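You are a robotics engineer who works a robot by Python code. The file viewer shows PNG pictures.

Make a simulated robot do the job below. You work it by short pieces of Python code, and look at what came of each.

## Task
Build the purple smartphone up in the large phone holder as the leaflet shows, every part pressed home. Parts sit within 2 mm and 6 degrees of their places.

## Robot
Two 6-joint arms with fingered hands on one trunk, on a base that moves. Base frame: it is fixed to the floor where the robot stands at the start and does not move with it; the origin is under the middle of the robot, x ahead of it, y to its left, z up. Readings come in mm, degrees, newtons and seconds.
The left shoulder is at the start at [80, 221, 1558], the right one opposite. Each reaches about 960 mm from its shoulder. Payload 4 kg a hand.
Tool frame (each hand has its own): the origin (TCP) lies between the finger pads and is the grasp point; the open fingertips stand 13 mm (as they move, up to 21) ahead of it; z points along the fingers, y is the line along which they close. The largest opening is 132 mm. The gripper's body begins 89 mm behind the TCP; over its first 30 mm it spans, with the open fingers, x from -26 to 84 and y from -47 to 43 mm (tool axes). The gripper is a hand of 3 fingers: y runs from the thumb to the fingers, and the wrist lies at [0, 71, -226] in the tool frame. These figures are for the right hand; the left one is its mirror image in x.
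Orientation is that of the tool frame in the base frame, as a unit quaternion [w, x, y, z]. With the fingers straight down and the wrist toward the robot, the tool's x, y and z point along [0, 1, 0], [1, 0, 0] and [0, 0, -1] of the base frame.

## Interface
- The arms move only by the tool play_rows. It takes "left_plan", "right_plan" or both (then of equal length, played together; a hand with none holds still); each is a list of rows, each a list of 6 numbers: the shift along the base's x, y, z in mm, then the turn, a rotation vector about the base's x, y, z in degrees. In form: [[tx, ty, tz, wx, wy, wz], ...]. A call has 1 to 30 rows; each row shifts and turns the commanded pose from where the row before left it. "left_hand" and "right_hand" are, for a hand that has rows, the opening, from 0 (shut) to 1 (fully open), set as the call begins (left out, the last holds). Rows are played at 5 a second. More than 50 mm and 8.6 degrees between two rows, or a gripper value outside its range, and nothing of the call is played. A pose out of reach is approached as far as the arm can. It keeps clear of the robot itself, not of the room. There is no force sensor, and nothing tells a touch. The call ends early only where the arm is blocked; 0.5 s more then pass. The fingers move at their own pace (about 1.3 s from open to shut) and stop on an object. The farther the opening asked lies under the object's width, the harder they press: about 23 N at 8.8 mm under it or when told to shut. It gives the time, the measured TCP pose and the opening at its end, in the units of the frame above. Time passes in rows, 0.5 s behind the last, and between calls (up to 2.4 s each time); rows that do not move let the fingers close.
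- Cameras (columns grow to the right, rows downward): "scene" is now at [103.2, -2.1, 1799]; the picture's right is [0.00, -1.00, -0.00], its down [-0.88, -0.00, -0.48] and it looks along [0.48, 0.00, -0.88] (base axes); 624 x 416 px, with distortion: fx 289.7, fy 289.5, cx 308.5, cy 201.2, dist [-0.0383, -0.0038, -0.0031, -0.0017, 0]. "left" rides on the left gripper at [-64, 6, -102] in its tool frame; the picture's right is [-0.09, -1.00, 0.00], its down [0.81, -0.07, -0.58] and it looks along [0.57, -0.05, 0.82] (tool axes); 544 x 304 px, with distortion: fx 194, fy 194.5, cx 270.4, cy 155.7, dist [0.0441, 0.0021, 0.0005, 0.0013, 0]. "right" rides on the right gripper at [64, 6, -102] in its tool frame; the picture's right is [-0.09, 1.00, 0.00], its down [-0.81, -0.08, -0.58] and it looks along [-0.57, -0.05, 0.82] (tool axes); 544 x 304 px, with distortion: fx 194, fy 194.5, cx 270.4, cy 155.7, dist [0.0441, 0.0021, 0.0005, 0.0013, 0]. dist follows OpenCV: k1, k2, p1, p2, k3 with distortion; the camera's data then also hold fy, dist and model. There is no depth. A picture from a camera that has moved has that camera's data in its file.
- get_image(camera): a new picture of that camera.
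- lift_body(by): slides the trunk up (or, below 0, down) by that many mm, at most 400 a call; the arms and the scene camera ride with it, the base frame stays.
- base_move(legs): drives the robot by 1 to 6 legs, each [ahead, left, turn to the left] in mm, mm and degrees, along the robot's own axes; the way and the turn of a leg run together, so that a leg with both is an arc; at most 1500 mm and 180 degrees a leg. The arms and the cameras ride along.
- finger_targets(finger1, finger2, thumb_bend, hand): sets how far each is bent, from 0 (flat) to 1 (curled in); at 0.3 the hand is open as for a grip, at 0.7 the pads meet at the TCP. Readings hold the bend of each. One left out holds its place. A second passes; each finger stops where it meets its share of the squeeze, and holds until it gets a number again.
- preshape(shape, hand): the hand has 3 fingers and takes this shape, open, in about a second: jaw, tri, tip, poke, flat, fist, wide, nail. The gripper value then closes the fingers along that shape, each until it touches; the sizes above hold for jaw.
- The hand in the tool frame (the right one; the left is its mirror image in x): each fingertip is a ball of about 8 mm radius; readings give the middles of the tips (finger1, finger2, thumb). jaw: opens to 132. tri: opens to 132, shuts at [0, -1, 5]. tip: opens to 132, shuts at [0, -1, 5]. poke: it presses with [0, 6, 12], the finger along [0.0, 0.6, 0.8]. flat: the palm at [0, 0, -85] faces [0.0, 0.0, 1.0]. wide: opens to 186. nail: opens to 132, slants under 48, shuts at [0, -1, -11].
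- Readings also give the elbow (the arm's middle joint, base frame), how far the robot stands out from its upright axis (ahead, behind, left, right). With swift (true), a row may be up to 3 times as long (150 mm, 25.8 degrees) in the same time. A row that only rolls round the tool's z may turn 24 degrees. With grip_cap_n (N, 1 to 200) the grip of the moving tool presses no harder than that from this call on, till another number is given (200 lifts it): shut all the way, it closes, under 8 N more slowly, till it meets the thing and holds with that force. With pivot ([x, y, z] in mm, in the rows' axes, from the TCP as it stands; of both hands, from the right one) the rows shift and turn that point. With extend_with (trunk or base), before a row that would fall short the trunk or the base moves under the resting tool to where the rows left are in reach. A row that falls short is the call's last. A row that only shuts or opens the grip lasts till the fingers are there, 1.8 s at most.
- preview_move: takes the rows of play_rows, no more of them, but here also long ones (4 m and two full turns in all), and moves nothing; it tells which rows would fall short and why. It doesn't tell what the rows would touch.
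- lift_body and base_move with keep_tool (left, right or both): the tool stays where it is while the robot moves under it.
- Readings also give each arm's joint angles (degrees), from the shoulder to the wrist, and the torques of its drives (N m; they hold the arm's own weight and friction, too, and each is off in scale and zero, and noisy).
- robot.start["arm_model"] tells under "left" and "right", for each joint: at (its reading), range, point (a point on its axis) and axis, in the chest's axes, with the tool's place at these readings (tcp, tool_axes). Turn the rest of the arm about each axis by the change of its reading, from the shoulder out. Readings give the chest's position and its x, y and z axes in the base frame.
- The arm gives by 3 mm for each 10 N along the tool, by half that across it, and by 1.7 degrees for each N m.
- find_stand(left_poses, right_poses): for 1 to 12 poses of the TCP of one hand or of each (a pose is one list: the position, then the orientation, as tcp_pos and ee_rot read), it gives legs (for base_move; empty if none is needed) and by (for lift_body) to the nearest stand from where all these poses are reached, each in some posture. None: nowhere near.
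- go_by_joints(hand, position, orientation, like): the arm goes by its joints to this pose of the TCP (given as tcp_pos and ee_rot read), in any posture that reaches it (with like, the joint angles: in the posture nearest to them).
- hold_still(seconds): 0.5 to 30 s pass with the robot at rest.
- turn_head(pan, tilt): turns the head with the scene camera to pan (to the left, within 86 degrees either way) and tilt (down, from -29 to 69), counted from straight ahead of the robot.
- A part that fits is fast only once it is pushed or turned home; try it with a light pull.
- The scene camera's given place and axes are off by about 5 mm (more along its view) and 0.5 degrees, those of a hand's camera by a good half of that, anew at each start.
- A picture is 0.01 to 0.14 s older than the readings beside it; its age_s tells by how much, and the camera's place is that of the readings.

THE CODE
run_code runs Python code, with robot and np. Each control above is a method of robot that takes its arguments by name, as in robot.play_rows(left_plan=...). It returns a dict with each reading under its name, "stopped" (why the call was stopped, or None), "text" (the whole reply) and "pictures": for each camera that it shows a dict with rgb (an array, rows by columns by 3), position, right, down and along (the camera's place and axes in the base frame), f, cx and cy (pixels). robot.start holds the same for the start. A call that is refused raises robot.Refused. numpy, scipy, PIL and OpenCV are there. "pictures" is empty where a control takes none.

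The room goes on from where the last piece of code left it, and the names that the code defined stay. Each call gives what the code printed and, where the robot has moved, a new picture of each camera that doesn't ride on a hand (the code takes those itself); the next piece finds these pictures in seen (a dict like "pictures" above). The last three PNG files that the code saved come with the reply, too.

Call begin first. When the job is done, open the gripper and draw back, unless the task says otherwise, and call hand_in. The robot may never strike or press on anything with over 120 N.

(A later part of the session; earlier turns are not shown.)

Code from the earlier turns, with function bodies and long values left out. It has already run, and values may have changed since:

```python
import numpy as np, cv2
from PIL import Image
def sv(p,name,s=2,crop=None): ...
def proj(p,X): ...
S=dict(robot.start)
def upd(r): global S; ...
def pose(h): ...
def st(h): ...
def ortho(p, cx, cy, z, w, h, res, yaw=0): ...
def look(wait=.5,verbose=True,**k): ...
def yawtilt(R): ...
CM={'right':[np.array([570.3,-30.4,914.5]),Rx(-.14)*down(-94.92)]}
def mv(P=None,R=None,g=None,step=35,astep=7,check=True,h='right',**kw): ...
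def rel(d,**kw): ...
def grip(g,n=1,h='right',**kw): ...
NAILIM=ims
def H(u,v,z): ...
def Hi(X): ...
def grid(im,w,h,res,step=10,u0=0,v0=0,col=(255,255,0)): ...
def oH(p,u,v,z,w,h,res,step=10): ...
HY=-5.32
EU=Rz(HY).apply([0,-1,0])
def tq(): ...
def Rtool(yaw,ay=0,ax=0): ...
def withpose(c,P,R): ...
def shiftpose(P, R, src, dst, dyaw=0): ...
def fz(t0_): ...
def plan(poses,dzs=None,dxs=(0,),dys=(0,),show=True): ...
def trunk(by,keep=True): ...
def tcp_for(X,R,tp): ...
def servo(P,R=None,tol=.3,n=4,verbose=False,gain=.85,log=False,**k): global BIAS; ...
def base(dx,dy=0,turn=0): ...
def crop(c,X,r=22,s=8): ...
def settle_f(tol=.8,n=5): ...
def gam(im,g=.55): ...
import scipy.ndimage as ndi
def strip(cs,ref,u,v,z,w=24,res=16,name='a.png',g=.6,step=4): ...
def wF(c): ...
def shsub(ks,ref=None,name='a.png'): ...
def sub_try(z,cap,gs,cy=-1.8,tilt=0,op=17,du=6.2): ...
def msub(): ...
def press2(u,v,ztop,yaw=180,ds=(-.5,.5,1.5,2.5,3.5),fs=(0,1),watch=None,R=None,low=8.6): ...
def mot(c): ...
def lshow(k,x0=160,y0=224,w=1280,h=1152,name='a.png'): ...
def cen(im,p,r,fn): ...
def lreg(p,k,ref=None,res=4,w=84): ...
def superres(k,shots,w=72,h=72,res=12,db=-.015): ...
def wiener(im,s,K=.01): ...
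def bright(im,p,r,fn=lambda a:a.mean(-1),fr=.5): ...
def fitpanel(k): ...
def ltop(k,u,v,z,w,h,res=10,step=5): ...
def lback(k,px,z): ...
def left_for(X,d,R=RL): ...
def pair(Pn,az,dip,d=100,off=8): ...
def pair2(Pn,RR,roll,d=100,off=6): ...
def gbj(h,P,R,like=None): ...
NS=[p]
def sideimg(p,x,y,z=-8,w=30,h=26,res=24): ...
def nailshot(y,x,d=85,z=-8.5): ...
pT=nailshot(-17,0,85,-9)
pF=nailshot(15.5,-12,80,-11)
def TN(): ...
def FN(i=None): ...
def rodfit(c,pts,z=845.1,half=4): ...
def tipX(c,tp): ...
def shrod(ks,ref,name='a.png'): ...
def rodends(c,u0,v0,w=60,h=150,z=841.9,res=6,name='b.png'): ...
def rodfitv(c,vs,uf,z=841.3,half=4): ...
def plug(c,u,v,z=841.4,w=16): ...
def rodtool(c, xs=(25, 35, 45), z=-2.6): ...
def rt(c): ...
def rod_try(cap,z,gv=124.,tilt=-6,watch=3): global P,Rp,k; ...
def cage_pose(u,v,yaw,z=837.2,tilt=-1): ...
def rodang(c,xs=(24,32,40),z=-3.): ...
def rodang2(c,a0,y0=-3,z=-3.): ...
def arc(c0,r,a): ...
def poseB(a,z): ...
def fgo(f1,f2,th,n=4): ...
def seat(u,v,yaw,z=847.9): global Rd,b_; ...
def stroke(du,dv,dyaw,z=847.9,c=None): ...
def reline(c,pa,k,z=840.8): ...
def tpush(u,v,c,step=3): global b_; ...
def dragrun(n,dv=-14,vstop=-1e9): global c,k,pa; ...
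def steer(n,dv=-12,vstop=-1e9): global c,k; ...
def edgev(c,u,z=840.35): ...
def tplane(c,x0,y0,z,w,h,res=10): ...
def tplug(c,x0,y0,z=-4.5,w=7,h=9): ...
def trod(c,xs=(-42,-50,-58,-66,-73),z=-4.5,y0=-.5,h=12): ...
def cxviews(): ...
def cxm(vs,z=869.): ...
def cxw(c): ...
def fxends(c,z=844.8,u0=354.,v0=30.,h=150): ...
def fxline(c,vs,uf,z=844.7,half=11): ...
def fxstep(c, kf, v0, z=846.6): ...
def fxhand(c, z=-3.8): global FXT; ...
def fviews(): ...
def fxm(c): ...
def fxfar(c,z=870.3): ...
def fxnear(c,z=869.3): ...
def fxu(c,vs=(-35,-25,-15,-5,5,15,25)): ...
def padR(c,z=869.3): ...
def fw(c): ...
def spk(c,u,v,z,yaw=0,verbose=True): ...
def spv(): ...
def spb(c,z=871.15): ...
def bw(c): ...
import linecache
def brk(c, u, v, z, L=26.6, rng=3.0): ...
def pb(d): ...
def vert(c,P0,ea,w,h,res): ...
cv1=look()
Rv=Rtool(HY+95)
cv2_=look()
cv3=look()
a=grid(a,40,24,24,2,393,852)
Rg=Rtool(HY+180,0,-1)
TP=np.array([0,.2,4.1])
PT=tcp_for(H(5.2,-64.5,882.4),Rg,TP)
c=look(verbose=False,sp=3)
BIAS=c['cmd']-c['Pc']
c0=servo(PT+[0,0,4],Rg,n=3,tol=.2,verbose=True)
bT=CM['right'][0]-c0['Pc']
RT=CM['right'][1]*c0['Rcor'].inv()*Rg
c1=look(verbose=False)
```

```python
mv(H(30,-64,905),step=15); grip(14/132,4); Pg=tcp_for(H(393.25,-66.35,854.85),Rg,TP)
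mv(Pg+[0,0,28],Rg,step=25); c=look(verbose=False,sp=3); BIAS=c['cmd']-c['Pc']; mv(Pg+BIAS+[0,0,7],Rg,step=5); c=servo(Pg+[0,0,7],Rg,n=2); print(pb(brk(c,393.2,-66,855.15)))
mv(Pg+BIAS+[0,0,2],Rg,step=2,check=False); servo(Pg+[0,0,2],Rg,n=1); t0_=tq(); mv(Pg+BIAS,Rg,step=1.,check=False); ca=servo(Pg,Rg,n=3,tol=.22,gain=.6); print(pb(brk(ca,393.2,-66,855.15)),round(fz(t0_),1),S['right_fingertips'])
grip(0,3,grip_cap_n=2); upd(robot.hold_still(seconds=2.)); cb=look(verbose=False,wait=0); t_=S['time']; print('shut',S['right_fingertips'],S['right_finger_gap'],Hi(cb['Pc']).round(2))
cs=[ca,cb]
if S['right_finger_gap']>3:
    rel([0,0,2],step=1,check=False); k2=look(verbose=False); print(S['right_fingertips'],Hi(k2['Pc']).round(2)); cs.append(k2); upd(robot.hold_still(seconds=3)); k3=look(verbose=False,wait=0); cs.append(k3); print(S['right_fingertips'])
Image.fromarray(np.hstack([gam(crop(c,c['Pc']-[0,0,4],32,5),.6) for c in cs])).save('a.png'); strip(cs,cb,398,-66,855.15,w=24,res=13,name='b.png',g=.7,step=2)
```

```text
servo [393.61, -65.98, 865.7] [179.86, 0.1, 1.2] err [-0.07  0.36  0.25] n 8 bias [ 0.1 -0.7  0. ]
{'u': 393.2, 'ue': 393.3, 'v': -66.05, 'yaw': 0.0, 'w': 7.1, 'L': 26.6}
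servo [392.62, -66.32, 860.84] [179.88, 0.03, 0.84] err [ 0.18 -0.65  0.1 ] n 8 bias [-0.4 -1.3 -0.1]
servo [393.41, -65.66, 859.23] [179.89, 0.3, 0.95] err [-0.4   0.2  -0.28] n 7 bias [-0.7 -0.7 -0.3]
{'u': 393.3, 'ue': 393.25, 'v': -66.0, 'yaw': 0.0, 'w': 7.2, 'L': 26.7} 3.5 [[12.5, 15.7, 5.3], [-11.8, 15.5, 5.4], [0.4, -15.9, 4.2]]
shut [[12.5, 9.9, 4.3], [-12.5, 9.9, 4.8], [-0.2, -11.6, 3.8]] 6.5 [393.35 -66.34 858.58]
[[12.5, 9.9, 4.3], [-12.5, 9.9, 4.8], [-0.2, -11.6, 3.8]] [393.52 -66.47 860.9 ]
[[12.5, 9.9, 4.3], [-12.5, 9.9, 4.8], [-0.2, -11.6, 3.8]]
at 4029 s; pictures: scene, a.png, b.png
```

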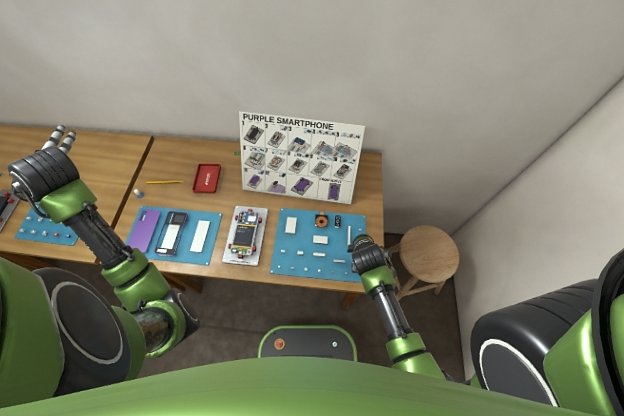

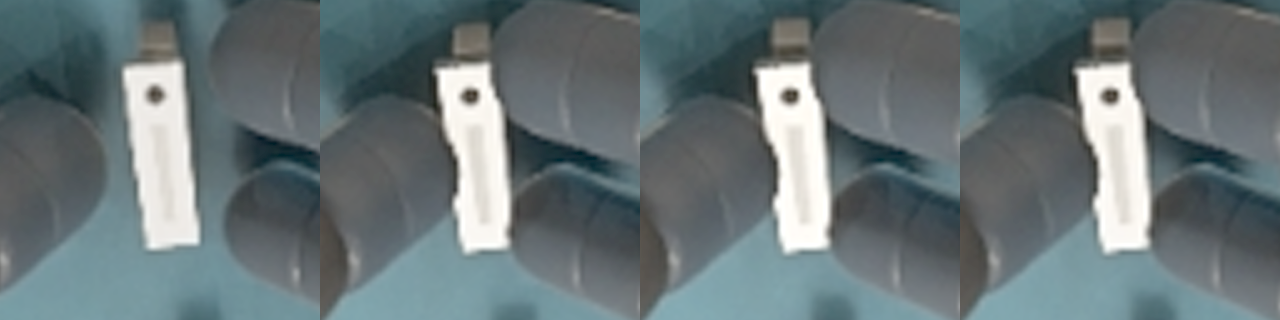

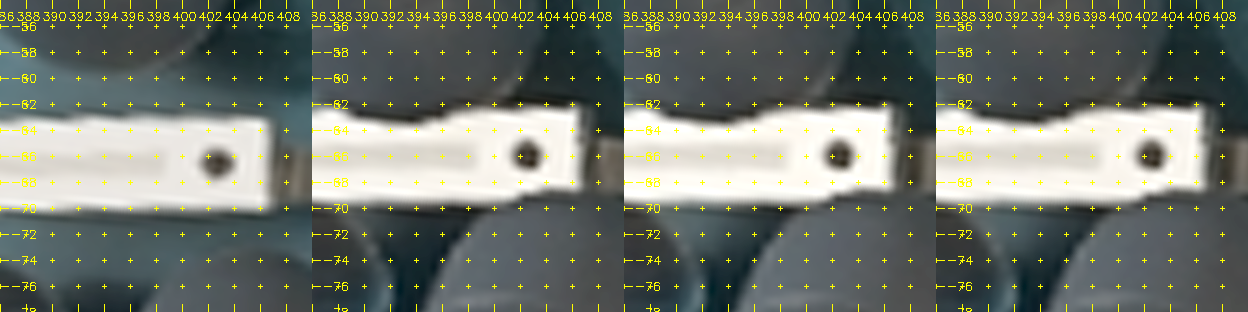

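```python
def hole(c,u,v,z,w=8):
    g=oH(c,u,v,z,w,w,10,0).astype(np.float32).mean(2); g=ndi.gaussian_filter(g,3); yy,xx=np.mgrid[:g.shape[0],:g.shape[1]]
    r=np.hypot(xx-w*5,yy-w*5); gm=np.where(r<w*5-17,g,999); i,j=np.unravel_index(gm.argmin(),g.shape); rr=np.hypot(xx-j,yy-i); bg=np.median(g[(rr>18)&(rr<24)]); m=np.clip((bg+g[i,j])/2-g,0,None)*(rr<17)
    return np.round([u-w/2+((m*xx).sum()/m.sum()+.5)/10,v+w/2-((m*yy).sum()/m.sum()+.5)/10],2)
ih=lambda c:hole(withpose(c,cb['Pc'],cb['Rcor']),402.6,-65.9,855.15)
h0=ih(k3); print(ih(cb),h0)
PT,R2=shiftpose(cb['Pc'],cb['Rcor'],H(h0[0]-9.2,h0[1],0),H(5.2,-64.15,0),-.3); PT[2]=886.15; print(Hi(PT),yawtilt(R2)-[HY,0,0])
RTc=RT*Rg.inv()*R2
mv(np.r_[CM['right'][0][:2],880],step=10,check=False); mv(np.r_[PT[:2],894]+bT,RTc,step=28,check=False); mv(PT+bT+[0,0,2],RTc,step=3,check=False); BIAS=bT.copy()
k5=servo(PT+[0,0,2],R2,n=1,tol=.25); mv(PT+BIAS,step=1,check=False); k6=servo(PT,R2,n=2,tol=.3,gain=.6); a=ih(k6); print(a,S['right_fingertips'],round(S['time']-t_,1)); cs=[k6]
if np.hypot(*(a-h0))<.6 and np.abs(k6['Pc']-PT)[:2].max()<.5:
    grip(12/132,5,grip_cap_n=2); k7=look(verbose=False,wait=.5); cs.append(k7); rel([0,0,6],step=3,check=False); grip(40/132,4,grip_cap_n=30); k8=look(verbose=False); cs.append(k8); print(pb(brk(k8,5.2,-64.4,870.7,rng=2)),hole(k8,14.4,-64.4,870.7))
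strip(cs,None,5,-64,870.7,w=40,res=11,name='b.png',g=.9)
```

```text
[402.58 -66.  ] [402.58 -66.  ]
[  5.1680099  -64.48495352 886.15      ] [179.96864404  -0.02101208   1.10897959]
servo [5.68, -65.06, 887.93] [180.15, -0.1, 1.56] err [0.62 0.45 0.22] n 15 bias [-0.6 -1.1  0.5]
servo [5.79, -64.97, 886.0] [180.26, -0.07, 1.06] err [0.54 0.57 0.15] n 15 bias [-0.2 -0.7  0.2]
[401.69 -62.9 ] [[12.5, 3.2, 5.0], [-12.3, 3.3, 5.1], [0.0, -5.9, 2.7]] 13.8
at 4039 s; pictures: scene, b.png
```

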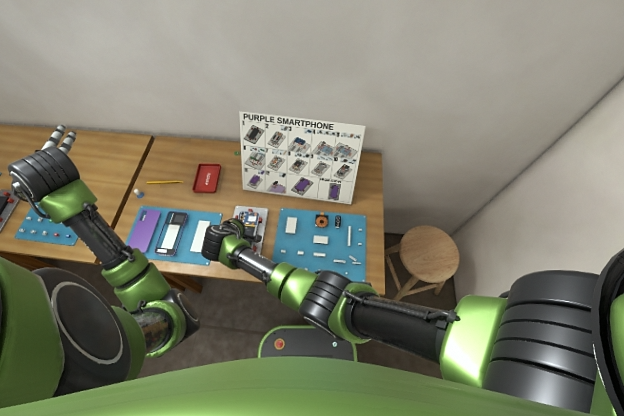

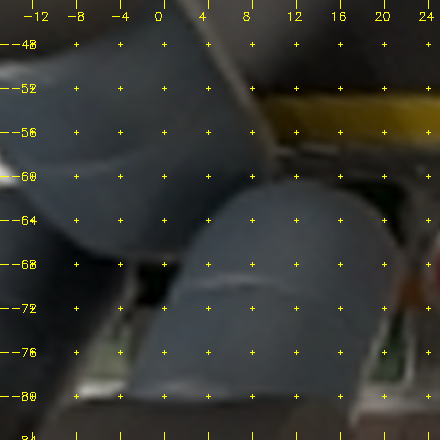

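```python
rel([0,0,20],step=8); grip(90/132,4,grip_cap_n=200); mv(H(370,-60,905),Rtool(HY+170),step=30); c=look(verbose=False,sp=3); BIAS=c['cmd']-c['Pc']; mv(H(370,-70,885)+BIAS,Rtool(HY+170),step=10); c=look()
sv(c,'a.png',2); Image.fromarray(oH(c,360,-60,847,140,110,7,10)).save('b.png')
```

```text
loc {'rTR': 0.7, 'rBR': 0.1, 'ris1': 0.06, 'ris2': 0.08, 'ris3': 0.48, 'ris4': 0.45, 'brL': 0.28} {'matRB': (8, -0.03), 'matRT': (4, -0.03)} d [ 0.46 -0.69  0.02 -0.02  0.11  0.23] sig [0.13 0.11 0.18 0.09 0.08 0.04]
at 4046 s; pictures: scene, a.png, b.png
```

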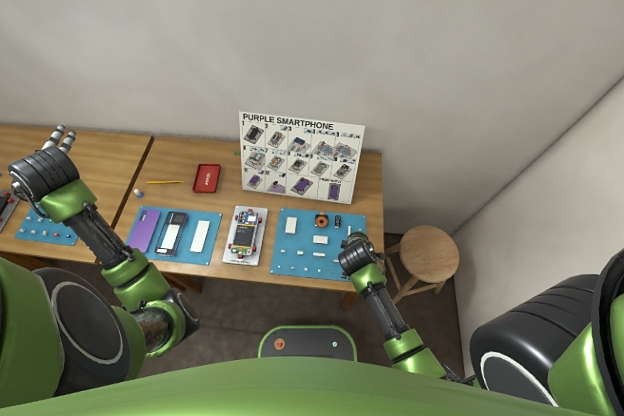

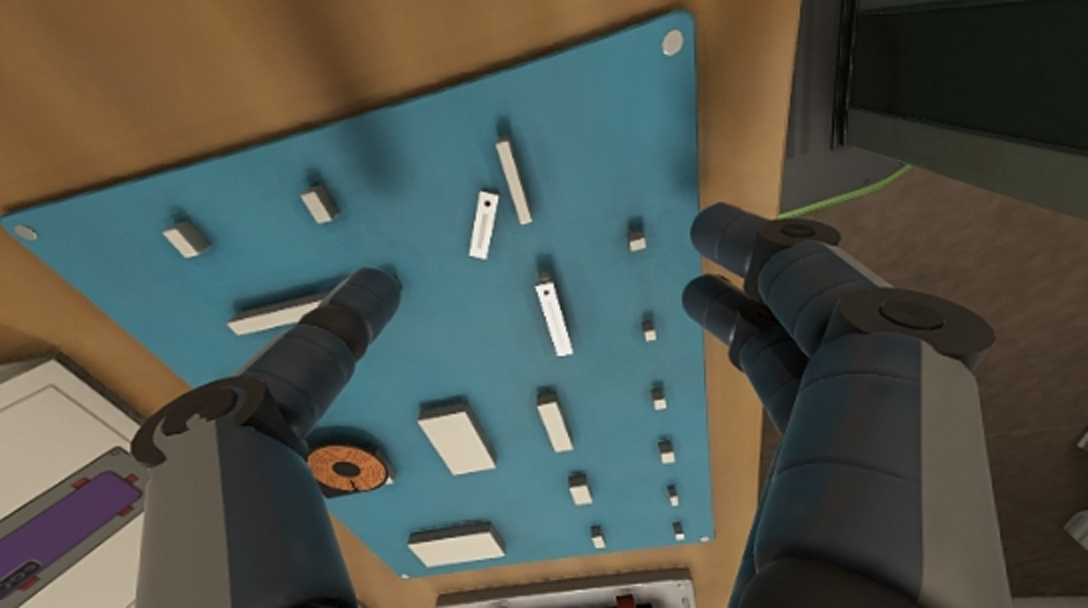

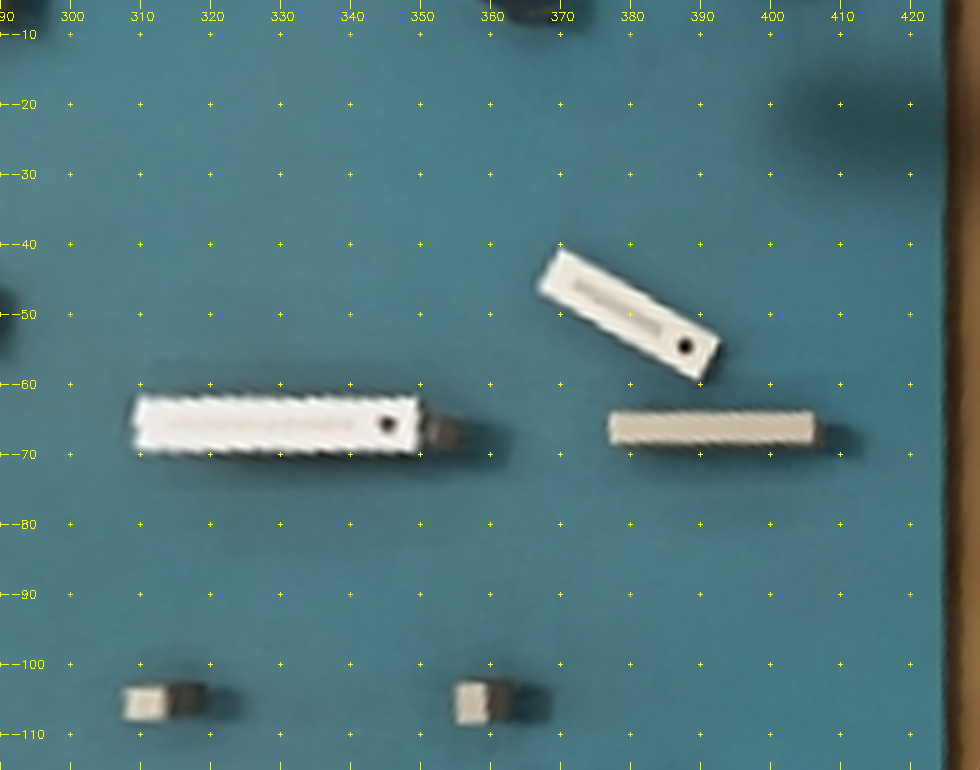

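```python
ks=sorted([k for k in linecache.cache if k.startswith('code')],key=lambda k:int(k[4:]))
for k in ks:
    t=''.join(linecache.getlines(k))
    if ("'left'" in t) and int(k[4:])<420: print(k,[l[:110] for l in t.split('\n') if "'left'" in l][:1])
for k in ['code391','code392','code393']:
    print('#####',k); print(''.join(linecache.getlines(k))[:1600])
print(S['left_joint angles'],pose('left')[0],pose('left')[1].as_matrix().round(2))
```

```text
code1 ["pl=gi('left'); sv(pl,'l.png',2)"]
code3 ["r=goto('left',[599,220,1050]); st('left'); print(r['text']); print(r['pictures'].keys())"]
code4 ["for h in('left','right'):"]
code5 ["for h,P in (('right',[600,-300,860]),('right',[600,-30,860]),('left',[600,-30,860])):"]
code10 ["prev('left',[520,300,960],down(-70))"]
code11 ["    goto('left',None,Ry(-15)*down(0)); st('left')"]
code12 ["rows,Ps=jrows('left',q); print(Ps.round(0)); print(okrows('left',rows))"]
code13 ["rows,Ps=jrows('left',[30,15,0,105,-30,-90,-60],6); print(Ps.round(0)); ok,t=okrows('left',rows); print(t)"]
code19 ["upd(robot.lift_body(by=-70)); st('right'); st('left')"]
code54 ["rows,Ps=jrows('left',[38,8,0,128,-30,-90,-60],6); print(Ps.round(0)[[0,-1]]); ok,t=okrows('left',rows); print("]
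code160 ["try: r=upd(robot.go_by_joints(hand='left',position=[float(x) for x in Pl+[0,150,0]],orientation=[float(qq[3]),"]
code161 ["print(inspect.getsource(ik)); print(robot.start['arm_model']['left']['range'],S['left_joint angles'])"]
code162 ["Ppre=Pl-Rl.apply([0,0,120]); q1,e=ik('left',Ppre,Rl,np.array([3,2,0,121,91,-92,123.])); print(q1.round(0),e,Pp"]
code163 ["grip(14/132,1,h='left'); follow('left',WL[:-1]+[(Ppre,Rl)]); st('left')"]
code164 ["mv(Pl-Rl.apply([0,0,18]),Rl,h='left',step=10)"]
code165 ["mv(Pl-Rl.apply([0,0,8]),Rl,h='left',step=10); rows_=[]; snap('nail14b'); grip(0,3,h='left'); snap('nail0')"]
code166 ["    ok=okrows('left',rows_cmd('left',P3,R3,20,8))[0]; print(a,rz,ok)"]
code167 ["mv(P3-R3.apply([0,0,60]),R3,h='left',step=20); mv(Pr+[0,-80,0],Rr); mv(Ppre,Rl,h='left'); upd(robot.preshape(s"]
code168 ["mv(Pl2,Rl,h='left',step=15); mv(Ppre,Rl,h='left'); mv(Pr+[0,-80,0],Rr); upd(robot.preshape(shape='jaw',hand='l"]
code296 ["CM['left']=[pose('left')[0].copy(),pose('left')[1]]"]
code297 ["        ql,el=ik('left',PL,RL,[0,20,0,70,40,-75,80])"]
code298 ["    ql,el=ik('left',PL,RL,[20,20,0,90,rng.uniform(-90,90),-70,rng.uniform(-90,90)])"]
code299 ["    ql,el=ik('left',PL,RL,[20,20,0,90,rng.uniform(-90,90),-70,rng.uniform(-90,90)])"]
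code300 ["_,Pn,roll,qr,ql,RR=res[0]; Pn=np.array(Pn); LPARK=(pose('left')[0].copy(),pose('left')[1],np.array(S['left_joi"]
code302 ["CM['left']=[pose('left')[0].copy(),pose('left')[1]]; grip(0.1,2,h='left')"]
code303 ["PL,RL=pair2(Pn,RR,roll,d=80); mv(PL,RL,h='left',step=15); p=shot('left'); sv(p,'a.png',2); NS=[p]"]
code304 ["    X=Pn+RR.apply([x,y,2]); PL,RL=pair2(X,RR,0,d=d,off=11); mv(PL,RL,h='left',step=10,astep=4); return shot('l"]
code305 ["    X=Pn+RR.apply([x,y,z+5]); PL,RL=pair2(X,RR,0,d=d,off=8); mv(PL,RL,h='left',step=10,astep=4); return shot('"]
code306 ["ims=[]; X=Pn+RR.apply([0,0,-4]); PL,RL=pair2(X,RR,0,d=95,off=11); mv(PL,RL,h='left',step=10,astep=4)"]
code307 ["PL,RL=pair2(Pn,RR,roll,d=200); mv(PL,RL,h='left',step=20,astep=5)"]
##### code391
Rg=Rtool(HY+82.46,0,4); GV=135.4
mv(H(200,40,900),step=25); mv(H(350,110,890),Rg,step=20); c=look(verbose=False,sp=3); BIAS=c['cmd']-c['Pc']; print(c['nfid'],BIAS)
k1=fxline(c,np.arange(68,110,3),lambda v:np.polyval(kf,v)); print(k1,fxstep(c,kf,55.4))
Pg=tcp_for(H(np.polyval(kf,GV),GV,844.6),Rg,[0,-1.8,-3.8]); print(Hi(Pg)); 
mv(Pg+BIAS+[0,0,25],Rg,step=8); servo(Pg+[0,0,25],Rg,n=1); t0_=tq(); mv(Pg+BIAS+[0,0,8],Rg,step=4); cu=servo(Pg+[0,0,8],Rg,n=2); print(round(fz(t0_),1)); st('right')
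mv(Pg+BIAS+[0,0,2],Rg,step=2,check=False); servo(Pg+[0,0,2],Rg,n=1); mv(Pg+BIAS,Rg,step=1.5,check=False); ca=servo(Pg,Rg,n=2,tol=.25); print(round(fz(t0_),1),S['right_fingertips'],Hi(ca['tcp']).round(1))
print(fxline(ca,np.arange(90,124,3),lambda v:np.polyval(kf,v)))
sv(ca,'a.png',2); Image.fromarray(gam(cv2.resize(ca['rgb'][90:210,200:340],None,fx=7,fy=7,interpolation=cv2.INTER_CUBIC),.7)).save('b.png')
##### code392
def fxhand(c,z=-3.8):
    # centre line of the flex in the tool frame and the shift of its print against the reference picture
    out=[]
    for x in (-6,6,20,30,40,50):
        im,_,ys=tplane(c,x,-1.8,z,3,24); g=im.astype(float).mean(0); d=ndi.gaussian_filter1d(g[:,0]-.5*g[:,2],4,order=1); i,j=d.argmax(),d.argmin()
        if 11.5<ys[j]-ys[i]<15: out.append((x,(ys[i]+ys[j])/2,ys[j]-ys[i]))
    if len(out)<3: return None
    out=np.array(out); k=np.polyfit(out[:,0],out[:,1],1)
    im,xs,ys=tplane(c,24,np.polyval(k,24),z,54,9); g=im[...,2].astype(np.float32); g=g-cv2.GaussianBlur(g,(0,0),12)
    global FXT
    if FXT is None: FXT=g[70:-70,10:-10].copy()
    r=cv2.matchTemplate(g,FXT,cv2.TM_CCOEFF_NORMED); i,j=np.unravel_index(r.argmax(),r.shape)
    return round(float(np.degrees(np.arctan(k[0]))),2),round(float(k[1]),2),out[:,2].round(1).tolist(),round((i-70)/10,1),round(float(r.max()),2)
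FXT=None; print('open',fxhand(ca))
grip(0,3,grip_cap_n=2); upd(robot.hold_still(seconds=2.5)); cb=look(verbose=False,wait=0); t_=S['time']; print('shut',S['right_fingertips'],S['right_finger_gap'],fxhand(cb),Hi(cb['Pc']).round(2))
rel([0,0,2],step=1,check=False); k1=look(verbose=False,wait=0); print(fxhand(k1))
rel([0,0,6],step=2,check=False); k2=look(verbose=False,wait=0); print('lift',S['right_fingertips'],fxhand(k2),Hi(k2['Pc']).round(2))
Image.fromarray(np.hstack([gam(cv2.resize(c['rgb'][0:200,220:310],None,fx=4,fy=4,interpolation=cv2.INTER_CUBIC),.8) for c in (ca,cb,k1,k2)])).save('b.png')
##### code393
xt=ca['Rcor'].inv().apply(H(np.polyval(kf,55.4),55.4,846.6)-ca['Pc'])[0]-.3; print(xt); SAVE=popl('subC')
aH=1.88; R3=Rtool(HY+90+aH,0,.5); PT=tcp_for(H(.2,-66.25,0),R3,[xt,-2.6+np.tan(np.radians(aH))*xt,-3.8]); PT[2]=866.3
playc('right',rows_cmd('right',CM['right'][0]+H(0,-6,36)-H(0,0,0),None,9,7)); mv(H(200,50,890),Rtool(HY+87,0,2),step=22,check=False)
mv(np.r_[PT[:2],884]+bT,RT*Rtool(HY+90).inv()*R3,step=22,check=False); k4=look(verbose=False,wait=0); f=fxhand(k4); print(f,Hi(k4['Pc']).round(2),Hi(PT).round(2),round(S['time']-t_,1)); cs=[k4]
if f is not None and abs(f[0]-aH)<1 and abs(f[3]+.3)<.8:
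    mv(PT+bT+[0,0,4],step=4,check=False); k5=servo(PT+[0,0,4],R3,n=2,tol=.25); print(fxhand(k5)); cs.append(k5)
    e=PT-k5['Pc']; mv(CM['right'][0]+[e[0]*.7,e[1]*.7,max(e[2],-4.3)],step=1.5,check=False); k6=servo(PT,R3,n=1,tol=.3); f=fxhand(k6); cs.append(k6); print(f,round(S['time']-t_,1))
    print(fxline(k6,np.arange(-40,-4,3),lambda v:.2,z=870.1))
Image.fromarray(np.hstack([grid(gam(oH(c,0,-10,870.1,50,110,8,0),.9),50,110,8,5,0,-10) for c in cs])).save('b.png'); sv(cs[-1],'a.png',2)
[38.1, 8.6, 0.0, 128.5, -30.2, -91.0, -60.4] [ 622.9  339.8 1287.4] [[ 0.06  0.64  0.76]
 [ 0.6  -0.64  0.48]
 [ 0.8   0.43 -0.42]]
at 4046 s; pictures: none, as the robot has not moved
```

```python
Image.fromarray(np.hstack([gam(sideimg(pT,0,-20,-12,30,30,20),.7),gam(sideimg(pF,-12,20,-12,30,30,20),.7)])).save('a.png')
Image.fromarray(gam(cv2.resize(NS[0]['rgb'][60:250,150:400],None,fx=5,fy=5,interpolation=cv2.INTER_CUBIC),.7)).save('b.png')
print([type(x) for x in NAILIM],[getattr(x,'shape',None) for x in NAILIM])
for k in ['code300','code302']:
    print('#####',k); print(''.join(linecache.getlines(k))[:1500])
```

```text
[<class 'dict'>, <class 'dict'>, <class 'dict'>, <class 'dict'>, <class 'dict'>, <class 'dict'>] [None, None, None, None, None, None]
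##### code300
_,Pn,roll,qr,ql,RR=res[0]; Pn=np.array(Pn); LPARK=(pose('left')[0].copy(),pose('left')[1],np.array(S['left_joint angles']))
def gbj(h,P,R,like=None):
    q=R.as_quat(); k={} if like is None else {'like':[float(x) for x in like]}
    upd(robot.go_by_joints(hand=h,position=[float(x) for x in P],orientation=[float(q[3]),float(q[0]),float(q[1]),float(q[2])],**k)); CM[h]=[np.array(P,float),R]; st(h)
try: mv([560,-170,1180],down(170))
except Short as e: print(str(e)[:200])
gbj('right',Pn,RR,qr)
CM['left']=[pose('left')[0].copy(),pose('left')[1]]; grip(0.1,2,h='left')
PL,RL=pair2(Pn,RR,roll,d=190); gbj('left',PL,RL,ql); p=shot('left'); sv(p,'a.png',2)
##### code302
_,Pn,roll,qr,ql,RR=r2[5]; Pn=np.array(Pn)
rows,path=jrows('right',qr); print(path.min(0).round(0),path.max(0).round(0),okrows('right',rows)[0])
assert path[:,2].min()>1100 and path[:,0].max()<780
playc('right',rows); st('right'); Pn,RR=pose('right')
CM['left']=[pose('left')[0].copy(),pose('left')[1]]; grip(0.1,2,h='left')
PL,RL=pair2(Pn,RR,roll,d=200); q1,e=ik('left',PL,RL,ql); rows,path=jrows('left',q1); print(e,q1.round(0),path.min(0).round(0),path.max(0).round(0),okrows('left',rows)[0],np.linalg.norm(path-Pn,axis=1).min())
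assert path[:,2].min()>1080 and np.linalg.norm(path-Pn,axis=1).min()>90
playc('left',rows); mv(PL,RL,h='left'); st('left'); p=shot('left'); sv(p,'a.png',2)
at 4046 s; pictures: a.png, b.png
```

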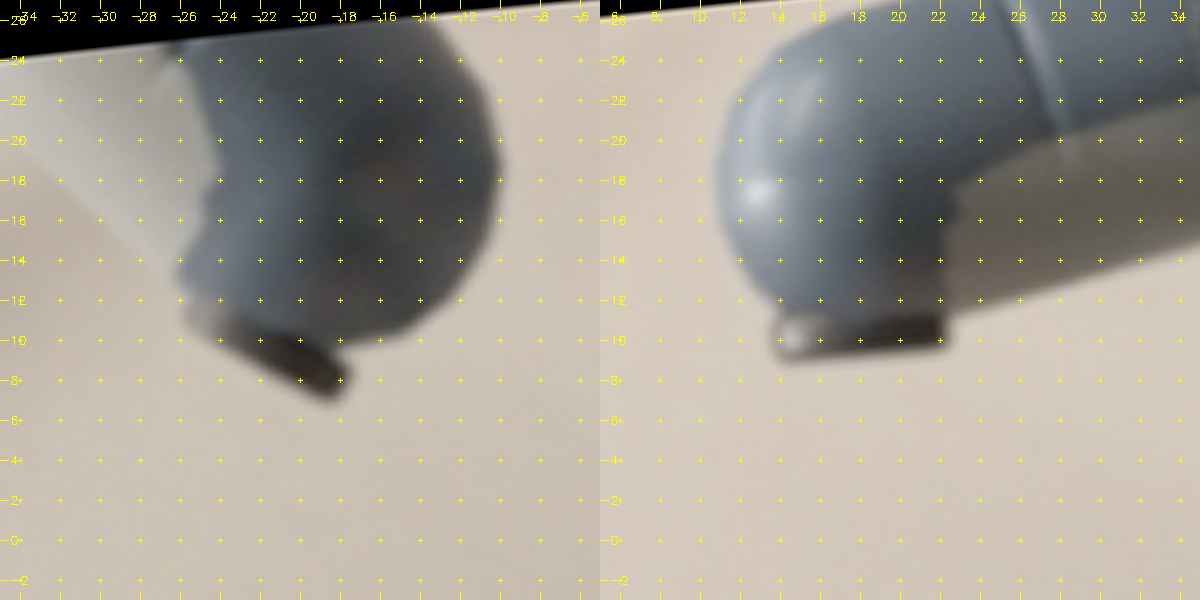

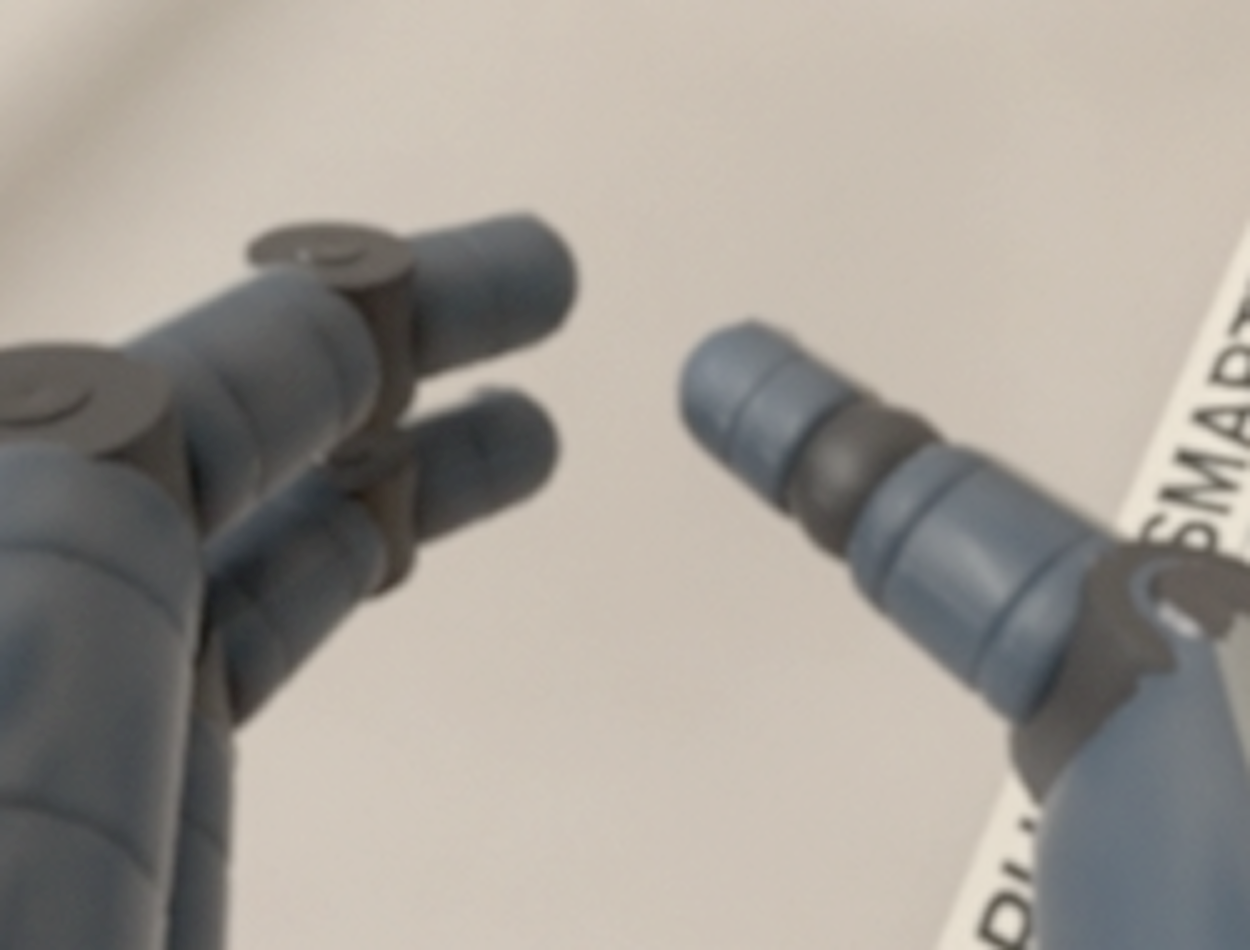

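```python
from scipy.stats import theilslopes
def brk(c,u,v,z,psi=0,L=26.6,rng=3.,it=2):
    for _ in range(it):
        res=10; w=L+14; h=7+2*rng+2; X=H(u,v,z); g=ortho(c,X[0],X[1],z,w,h,res,HY+psi).astype(np.float32)[...,0]; g=np.log(g+20)
        us=np.arange(-L/2+2.5,L/2-2.4,1.); top=[];bot=[]
        for a in us:
            x=int((a+w/2)*res); p=g[:,x-4:x+5].mean(1); d=ndi.gaussian_filter1d(p,4,order=1); n=len(p)
            sc=d[:n-70]-d[70:]; i=int(sc.argmax()); i0=max(i-8,0)+int(d[max(i-8,0):i+9].argmax()); i1=i+62+int(d[i+62:i+79].argmin())
            top.append(h/2-(i0+.5)/res); bot.append(h/2-(i1+.5)/res)
        top=np.array(top);bot=np.array(bot); m=(top+bot)/2; s=theilslopes(m,us)[0]; b=np.median(m-s*us)
        xs=np.arange(-w/2+.5,w/2-.5,.1); pr=ndi.map_coordinates(ndi.gaussian_filter(g,5),[(h/2-(b+s*xs))*res-.5,(xs+w/2)*res-.5],order=1)
        pr2=pr-.5*(np.roll(pr,22)+np.roll(pr,-22)); mk=np.abs(xs-(L/2-4.1))<rng+.5; hu=xs[mk][pr2[mk].argmin()]-(L/2-4.1)
        cs_,sn=np.cos(np.radians(psi)),np.sin(np.radians(psi)); bb=b+s*hu; u,v=u+hu*cs_-bb*sn,v+hu*sn+bb*cs_; psi+=np.degrees(np.arctan(s))
    return np.round([u,v,psi,np.median(top-bot),pr2[mk].min()],2)
ZB=844.35+2.8
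print(brk(c,380,-50,ZB,-29))
pk=[(H(385,-50,845),Rtool(HY+75,0,-10)),(H(350,-35,843),Rtool(HY+81,0,4))]; pl=[(H(5.2,-64.6,870),Rtool(HY+110,0,4)),(H(5.2,-64.6,885),Rtool(HY+110,0,4))]
for dx in (0,-40):
  for dy in (0,60,120,180,240):
    print(dx,dy,[plan(p,dxs=(dx,),dys=(dy,),dzs=(30,0,-30,-60),show=False)[:2] for p in (pk,pl)])
```

```text
[380.   -50.   -29.84   7.1   -1.25]
0 0 [(np.float64(23.3), 30), (-58.6, -60)]
0 60 [(np.float64(28.5), 30), (np.float64(9.8), -30)]
0 120 [(np.float64(35.8), 30), (np.float64(19.0), 0)]
0 180 [(np.float64(44.5), 30), (np.float64(24.7), 30)]
0 240 [(np.float64(47.8), 0), (np.float64(25.8), 30)]
-40 0 [(np.float64(28.5), 30), (-70.9, -60)]
-40 60 [(np.float64(32.4), 30), (np.float64(8.5), -60)]
-40 120 [(np.float64(37.5), 30), (np.float64(18.1), -30)]
-40 180 [(np.float64(39.4), 0), (np.float64(23.3), 0)]
-40 240 [(np.float64(45.8), 0), (np.float64(31.4), 30)]
at 4046 s; pictures: none, as the robot has not moved
```

```python
mv(H(380,-50,905),Rtool(HY+110),step=15); base(0,180); 
mv(H(380,-50,890),Rtool(HY+80),step=20); upd(robot.preshape(shape='nail',hand='right')); grip(40/132,6,grip_cap_n=200)
c=look(sp=3); BIAS=c['cmd']-c['Pc']; xb=brk(c,380,-50,ZB,-29); print(xb)
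Rt=Rtool(HY+72,0,-6); tp=TN(); print(tp)
ax_=lambda p:np.array([np.cos(np.radians(p)),np.sin(np.radians(p))]); 
E=xb[:2]+ax_(xb[2])*13.3+ax_(xb[2]+90)*2.2; print(E)
P=tcp_for(H(*(E+ax_(-18)*3.2),844.35-.3),Rt,tp); mv(P+BIAS+[0,0,16],Rt,step=10); c=servo(P+[0,0,16],Rt,n=2); st('right'); print(Hi(P),brk(c,380,-50,ZB,-29))
sv(c,'a.png',2)
```

```text
base [ 134.8 -257.     0.2] -> [132.5, -74.9, 0.5]
loc {'rBR': 0.16, 'lens2': 0.16, 'ris3': 0.11, 'ris4': 0.08, 'brL': 0.04} {'matRR': (12, -0.04)} d [ 0.38  0.4  -0.01 -0.03  0.11  0.07] sig [0.15 0.15 0.21 0.13 0.12 0.06]
[379.75 -50.05 -29.72   7.2   -1.2 ]
[  0.  -28.9  -0.5]
[392.3911743  -54.73302385]
servo [368.32, -46.63, 862.43] [71.94, 5.63, -2.24] err [-0.16  0.28  0.15] n 6 bias [-0.8  0.5 -0.3]
right t 4061.2 [ 539.1 -399.6  862.9] rv [ 3.7 -5.4 66.5] gap 40.1 J [10.8, -4.1, 0.0, 86.6, -32.8, -90.8, -75.2] chestz 1552.8
[368.04988422 -46.82405927 846.57361164] [379.74 -50.06 -30.3    7.35  -1.24]
at 4061 s; pictures: scene, a.png
```

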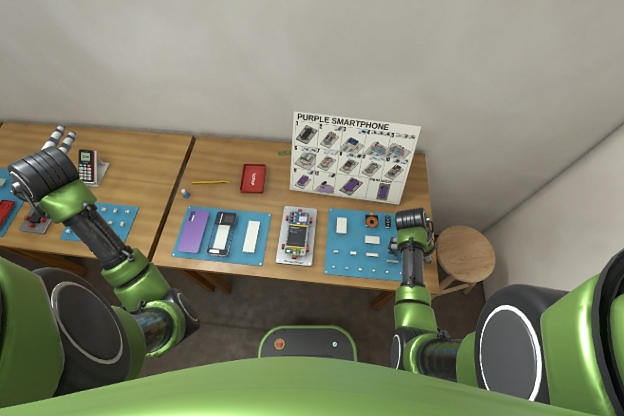

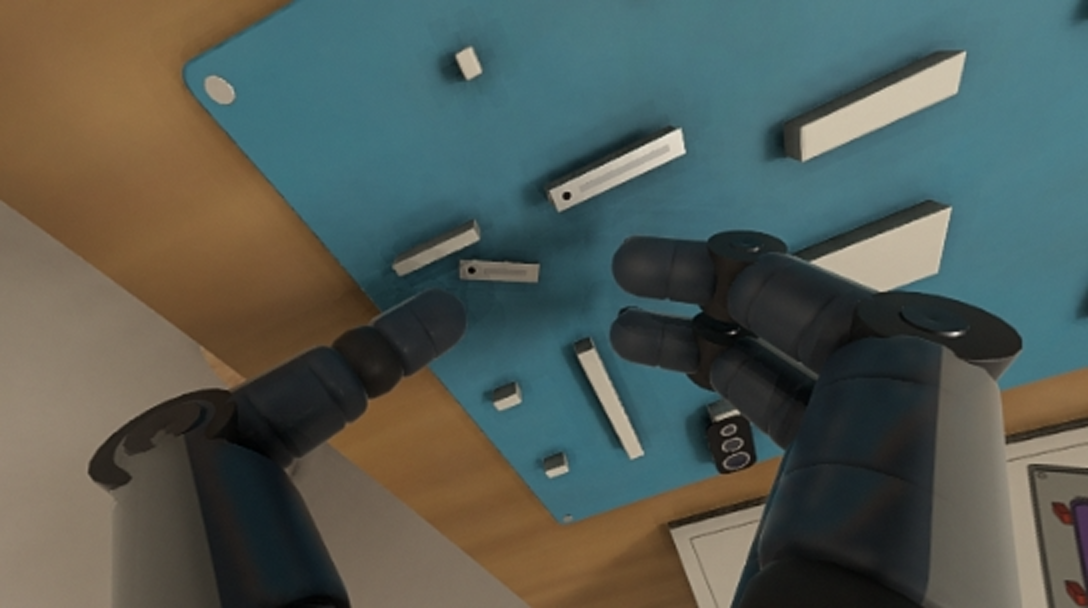

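```python
mv(P+BIAS+[0,0,3],Rt,step=4,check=False); c=servo(P+[0,0,3],Rt,n=1); b_=BIAS.copy(); t0_=tq(); mv(P+b_,step=1,check=False); c=look(verbose=False); print(tipX(c,tp).round(2),round(fz(t0_),1)); ZT=844.35-.3
pos=E+ax_(-18)*3.2
for i in range(4):
    pos=pos-ax_(-22)*2.5; c=tpush(*pos,c,step=1.3); xb=brk(c,*xb[:2],ZB,xb[2]); print(tipX(c,tp).round(1),xb,round(fz(t0_),1))
sv(c,'a.png',4,(170,90,350,210))
```

```text
servo [367.93, -47.05, 850.02] [71.91, 5.64, -2.25] err [ 0.21 -0.15 -0.45] n 6 bias [-0.6  0.3 -1. ]
[395.2  -55.65 843.88] 2.3
[393.1 -54.8 843.7] [378.71 -49.65 -30.07   7.1   -1.1 ] -0.8
[391.  -53.8 844. ] [377.24 -49.   -29.85   7.2   -1.01] 0.7
[388.3 -52.5 843.9] [374.95 -47.76 -29.18   7.1   -0.72] 3.6
[386.6 -51.9 843.9] [373.33 -46.97 -29.18   7.1   -0.7 ] 2.4
at 4069 s; pictures: scene, a.png
```

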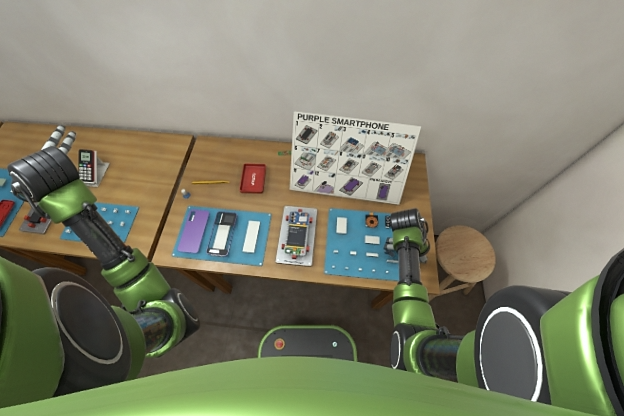

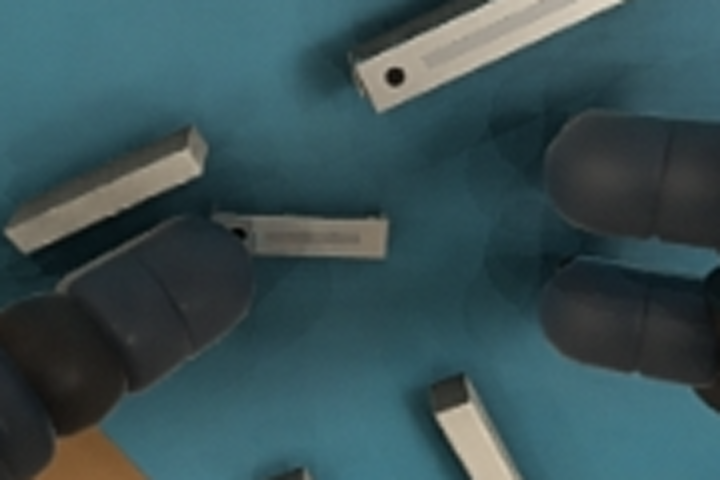

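```python
for i in range(7):
    d=-27 if xb[2]<-26 else xb[2]-3
    pos=pos-ax_(d)*4; c=tpush(*pos,c,step=2); g_=xb[:2]-ax_(d)*4; xb=brk(c,*g_,ZB,xb[2]); print(tipX(c,tp).round(1),xb,c['nfid'])
    if abs(xb[3]-7.1)>.6: break
pos=pos+ax_(-27)*3; c=tpush(*pos,c,step=2); rel([0,0,14],step=4,check=False); c=look(); xb=brk(c,*xb[:2],ZB,xb[2]); print(xb)
sv(c,'a.png',2)
```

```text
[381.8 -50.7 844. ] [368.52 -45.95 -28.46   7.2   -0.69] 6
[379.  -48.5 843.8] [365.73 -43.96 -28.46   7.1   -0.69] 6
[376.1 -47.2 843.9] [362.82 -42.83 -28.94   7.1   -0.77] 7
[372.1 -44.4 844.3] [358.71 -40.34 -26.79   7.4   -0.82] 6
[367.9 -42.1 843.9] [354.33 -39.26 -25.36   7.2   -0.94] 6
[364.2 -41.1 843.8] [350.58 -38.31 -25.8    7.2   -0.93] 6
[361.4 -39.6 844.3] [347.63 -37.3  -25.32   7.15  -1.02] 5
loc {'rBR': 0.07, 'lens2': 0.25, 'ris3': 0.27, 'ris4': 0.15, 'brL': 0.15} {'matRR': (12, 0.03), 'matRT': (5, -0.11)} d [ 0.03  0.36 -0.51  0.04  0.08  0.  ] sig [0.12 0.12 0.14 0.1  0.06 0.06]
[347.41 -37.29 -24.5    7.2   -1.23]
at 4079 s; pictures: scene, a.png
```

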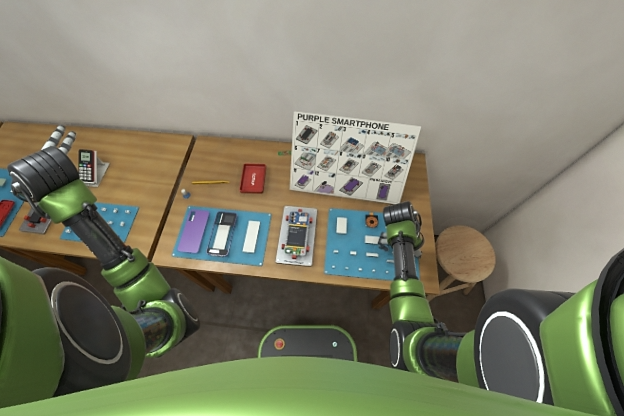

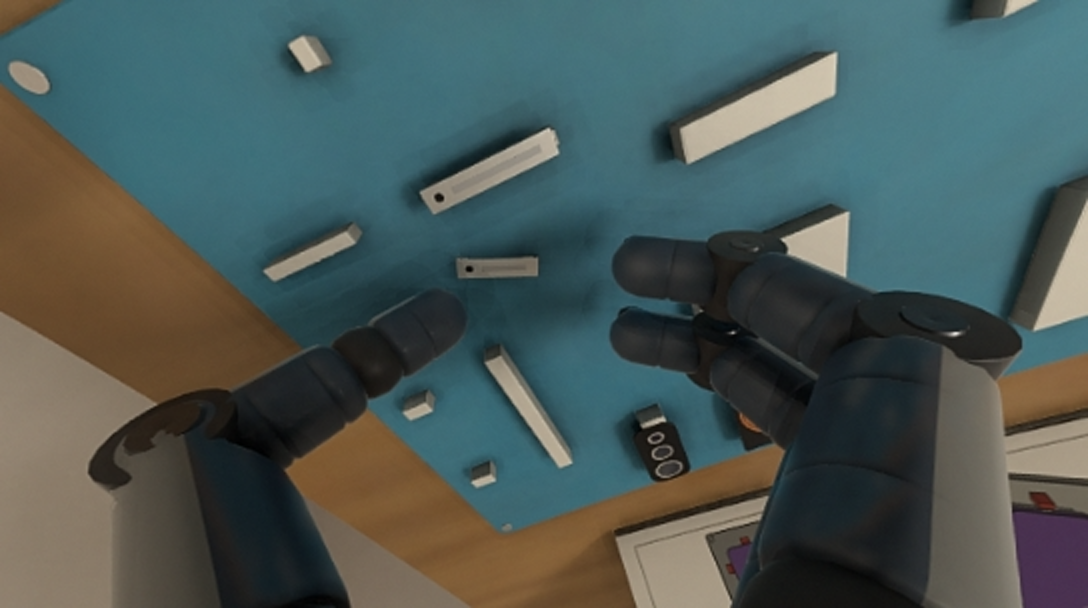

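```python
pk=[(H(350,-32,843),Rtool(HY+45,0,4))]; pl=[(H(8,-60,870),Rtool(HY+70,0,4)),(H(8,-60,885),Rtool(HY+70,0,4))]; pl2=[(H(8,40,870),Rtool(HY+75,0,4))]; pk2=[(H(335,-62,851),Rtool(HY+75,0,4))]
for dx in (30,0,-50):
  for dy in (0,60,120,180,240):
    print(dx,dy,[tuple(float(x) for x in plan(p,dxs=(dx,),dys=(dy,),dzs=(30,0,-30,-60),show=False)[:2]) for p in (pk,pl,pk2,pl2)])
```

```text
30 0 [(18.1, 30.0), (2.7, 30.0), (34.0, 30.0), (8.1, -30.0)]
30 60 [(25.3, 30.0), (0.2, 30.0), (44.4, 30.0), (13.6, 0.0)]
30 120 [(33.3, 30.0), (1.2, 30.0), (54.5, 30.0), (21.1, 30.0)]
30 180 [(34.5, 0.0), (5.1, 30.0), (57.6, 0.0), (23.4, 30.0)]
30 240 [(36.5, -30.0), (11.4, 30.0), (58.5, -30.0), (27.5, 30.0)]
0 0 [(19.7, 30.0), (8.3, 30.0), (34.3, 30.0), (5.7, -60.0)]
0 60 [(26.6, 30.0), (4.1, 30.0), (43.9, 30.0), (10.5, -30.0)]
0 120 [(29.5, 30.0), (4.4, 30.0), (49.6, 30.0), (18.6, 0.0)]
0 180 [(32.3, 0.0), (7.6, 30.0), (52.8, 0.0), (19.7, 0.0)]
0 240 [(32.0, -30.0), (13.2, 30.0), (54.4, -60.0), (24.0, 30.0)]
-50 0 [(21.7, 30.0), (5.3, 0.0), (36.1, 30.0), (-60.7, -60.0)]
-50 60 [(22.3, 0.0), (10.6, 30.0), (42.3, 30.0), (7.6, -60.0)]
-50 120 [(24.8, 0.0), (11.4, 30.0), (47.0, 0.0), (11.6, -60.0)]
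-50 180 [(27.1, -30.0), (13.1, 30.0), (49.9, -30.0), (20.6, -30.0)]
-50 240 [(26.1, -60.0), (17.4, 30.0), (51.1, -60.0), (23.8, -30.0)]
at 4079 s; pictures: none, as the robot has not moved
```

```python
trunk(28)
Rg=Rtool(HY+90+xb[2]-19.9,0,3); TPn=np.array([6,-1.7,-4.0]); Pg=tcp_for(H(*xb[:2],ZB),Rg,TPn)
mv(Pg+BIAS+[0,0,24],Rg,step=8); grip(21/132,4,grip_cap_n=200); c=servo(Pg+[0,0,24],Rg,n=1); mv(Pg+BIAS+[0,0,6],Rg,step=4); c=servo(Pg+[0,0,6],Rg,n=1); xb=brk(c,*xb[:2],ZB,xb[2]); print(xb); st('right')
Rg=Rtool(HY+90+xb[2]-19.9,0,3); Pg=tcp_for(H(*xb[:2],ZB),Rg,TPn)
mv(Pg+BIAS+[0,0,2],Rg,step=2,check=False); servo(Pg+[0,0,2],Rg,n=1); t0_=tq(); mv(Pg+BIAS,Rg,step=1.,check=False); ca=servo(Pg,Rg,n=2,tol=.25,gain=.6); print(brk(ca,*xb[:2],ZB,xb[2]),round(fz(t0_),1),S['right_fingertips'])
grip(0,3,grip_cap_n=1.5); upd(robot.hold_still(seconds=2.5)); cb=look(verbose=False,wait=0); t_=S['time']; print('shut',S['right_fingertips'],S['right_finger_gap'],Hi(cb['Pc']).round(2))
rel([0,0,2],step=1,check=False); k2=look(verbose=False); print(S['right_fingertips'],Hi(k2['Pc']).round(2)); upd(robot.hold_still(seconds=3)); k3=look(verbose=False,wait=0); print(S['right_fingertips']); cs=[ca,cb,k2,k3]
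Image.fromarray(np.hstack([gam(crop(c,c['Pc']+c['Rcor'].apply(TPn),32,5),.6) for c in cs])).save('a.png')
```

```text
trunk 1552.8 -> 1580.9 read-cmd [ 0.4 -0.3  0.1]
servo [350.48, -31.41, 866.68] [45.67, -1.95, 2.31] err [-0.56 -0.02  0.39] n 6 bias [-0.8  0.2 -0.4]
servo [351.06, -32.36, 848.5] [45.68, -2.04, 2.31] err [0.44 0.48 0.57] n 6 bias [-0.9  0.4 -0.7]
[347.41 -37.3  -24.91   7.15  -1.29]
right t 4087.8 [ 556.2 -381.5  849.5] rv [-1.1  2.9 40.3] gap 21.5 J [5.4, 7.7, 0.0, 64.2, -29.9, -103.0, -43.9] chestz 1580.5
servo [350.71, -32.1, 845.49] [45.18, -1.99, 2.38] err [ 0.12  0.12 -0.42] n 5 bias [-0.9  0.1 -0.8]
servo [350.53, -32.23, 842.98] [45.18, -2.0, 2.36] err [ 0.23 -0.08  0.09] n 5 bias [-0.7  0.2 -0.4]
[347.39 -37.35 -24.91   7.1   -1.27] 0.0 [[12.4, 17.4, -10.9], [-12.1, 19.0, -10.9], [0.6, -19.7, -12.1]]
shut [[11.3, 5.6, -12.1], [-12.5, 3.9, -11.2], [0.7, -7.5, -11.9]] 0.0 [350.52 -32.22 843.01]
[[11.3, 5.6, -12.1], [-12.5, 3.9, -11.2], [0.7, -7.5, -11.9]] [350.81 -32.52 844.72]
[[11.3, 5.6, -12.1], [-12.5, 3.9, -11.2], [0.7, -7.5, -11.9]]
at 4101 s; pictures: scene, a.png
```

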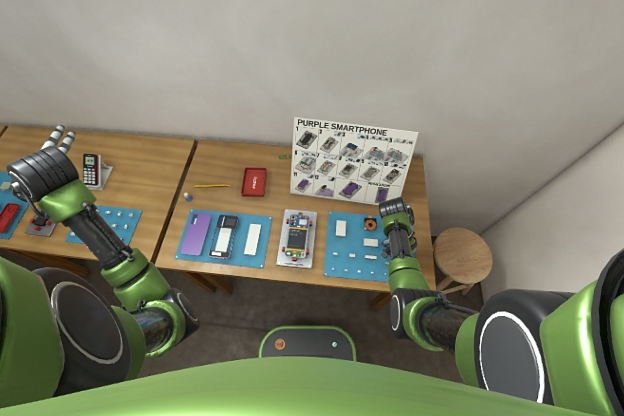

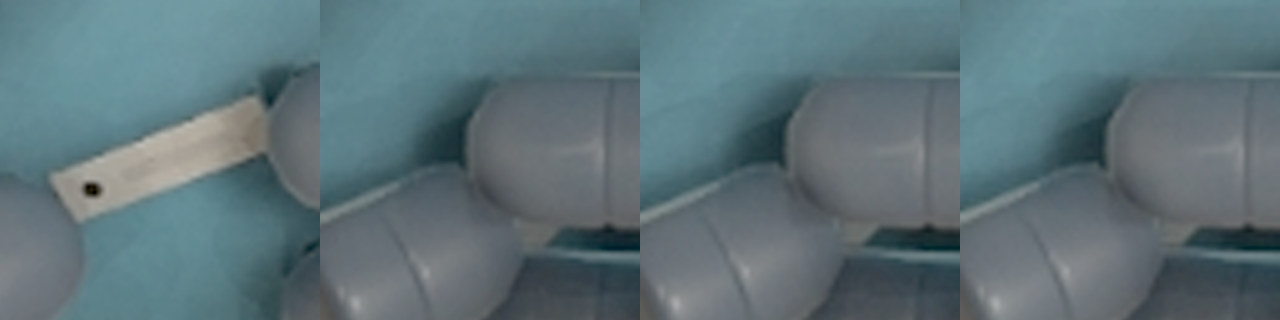

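```python
cs=[k3]
rel([0,0,4],step=1.5,check=False); k4=look(verbose=False); cs.append(k4); print(S['right_fingertips'])
Image.fromarray(np.hstack([gam(crop(c,c['Pc']+c['Rcor'].apply([0,0,-4]),36,8),.6) for c in cs])).save('a.png')
```

```text
[[11.3, 5.6, -12.1], [-12.5, 3.9, -11.2], [0.7, -7.5, -11.9]]
at 4102 s; pictures: scene, a.png
```

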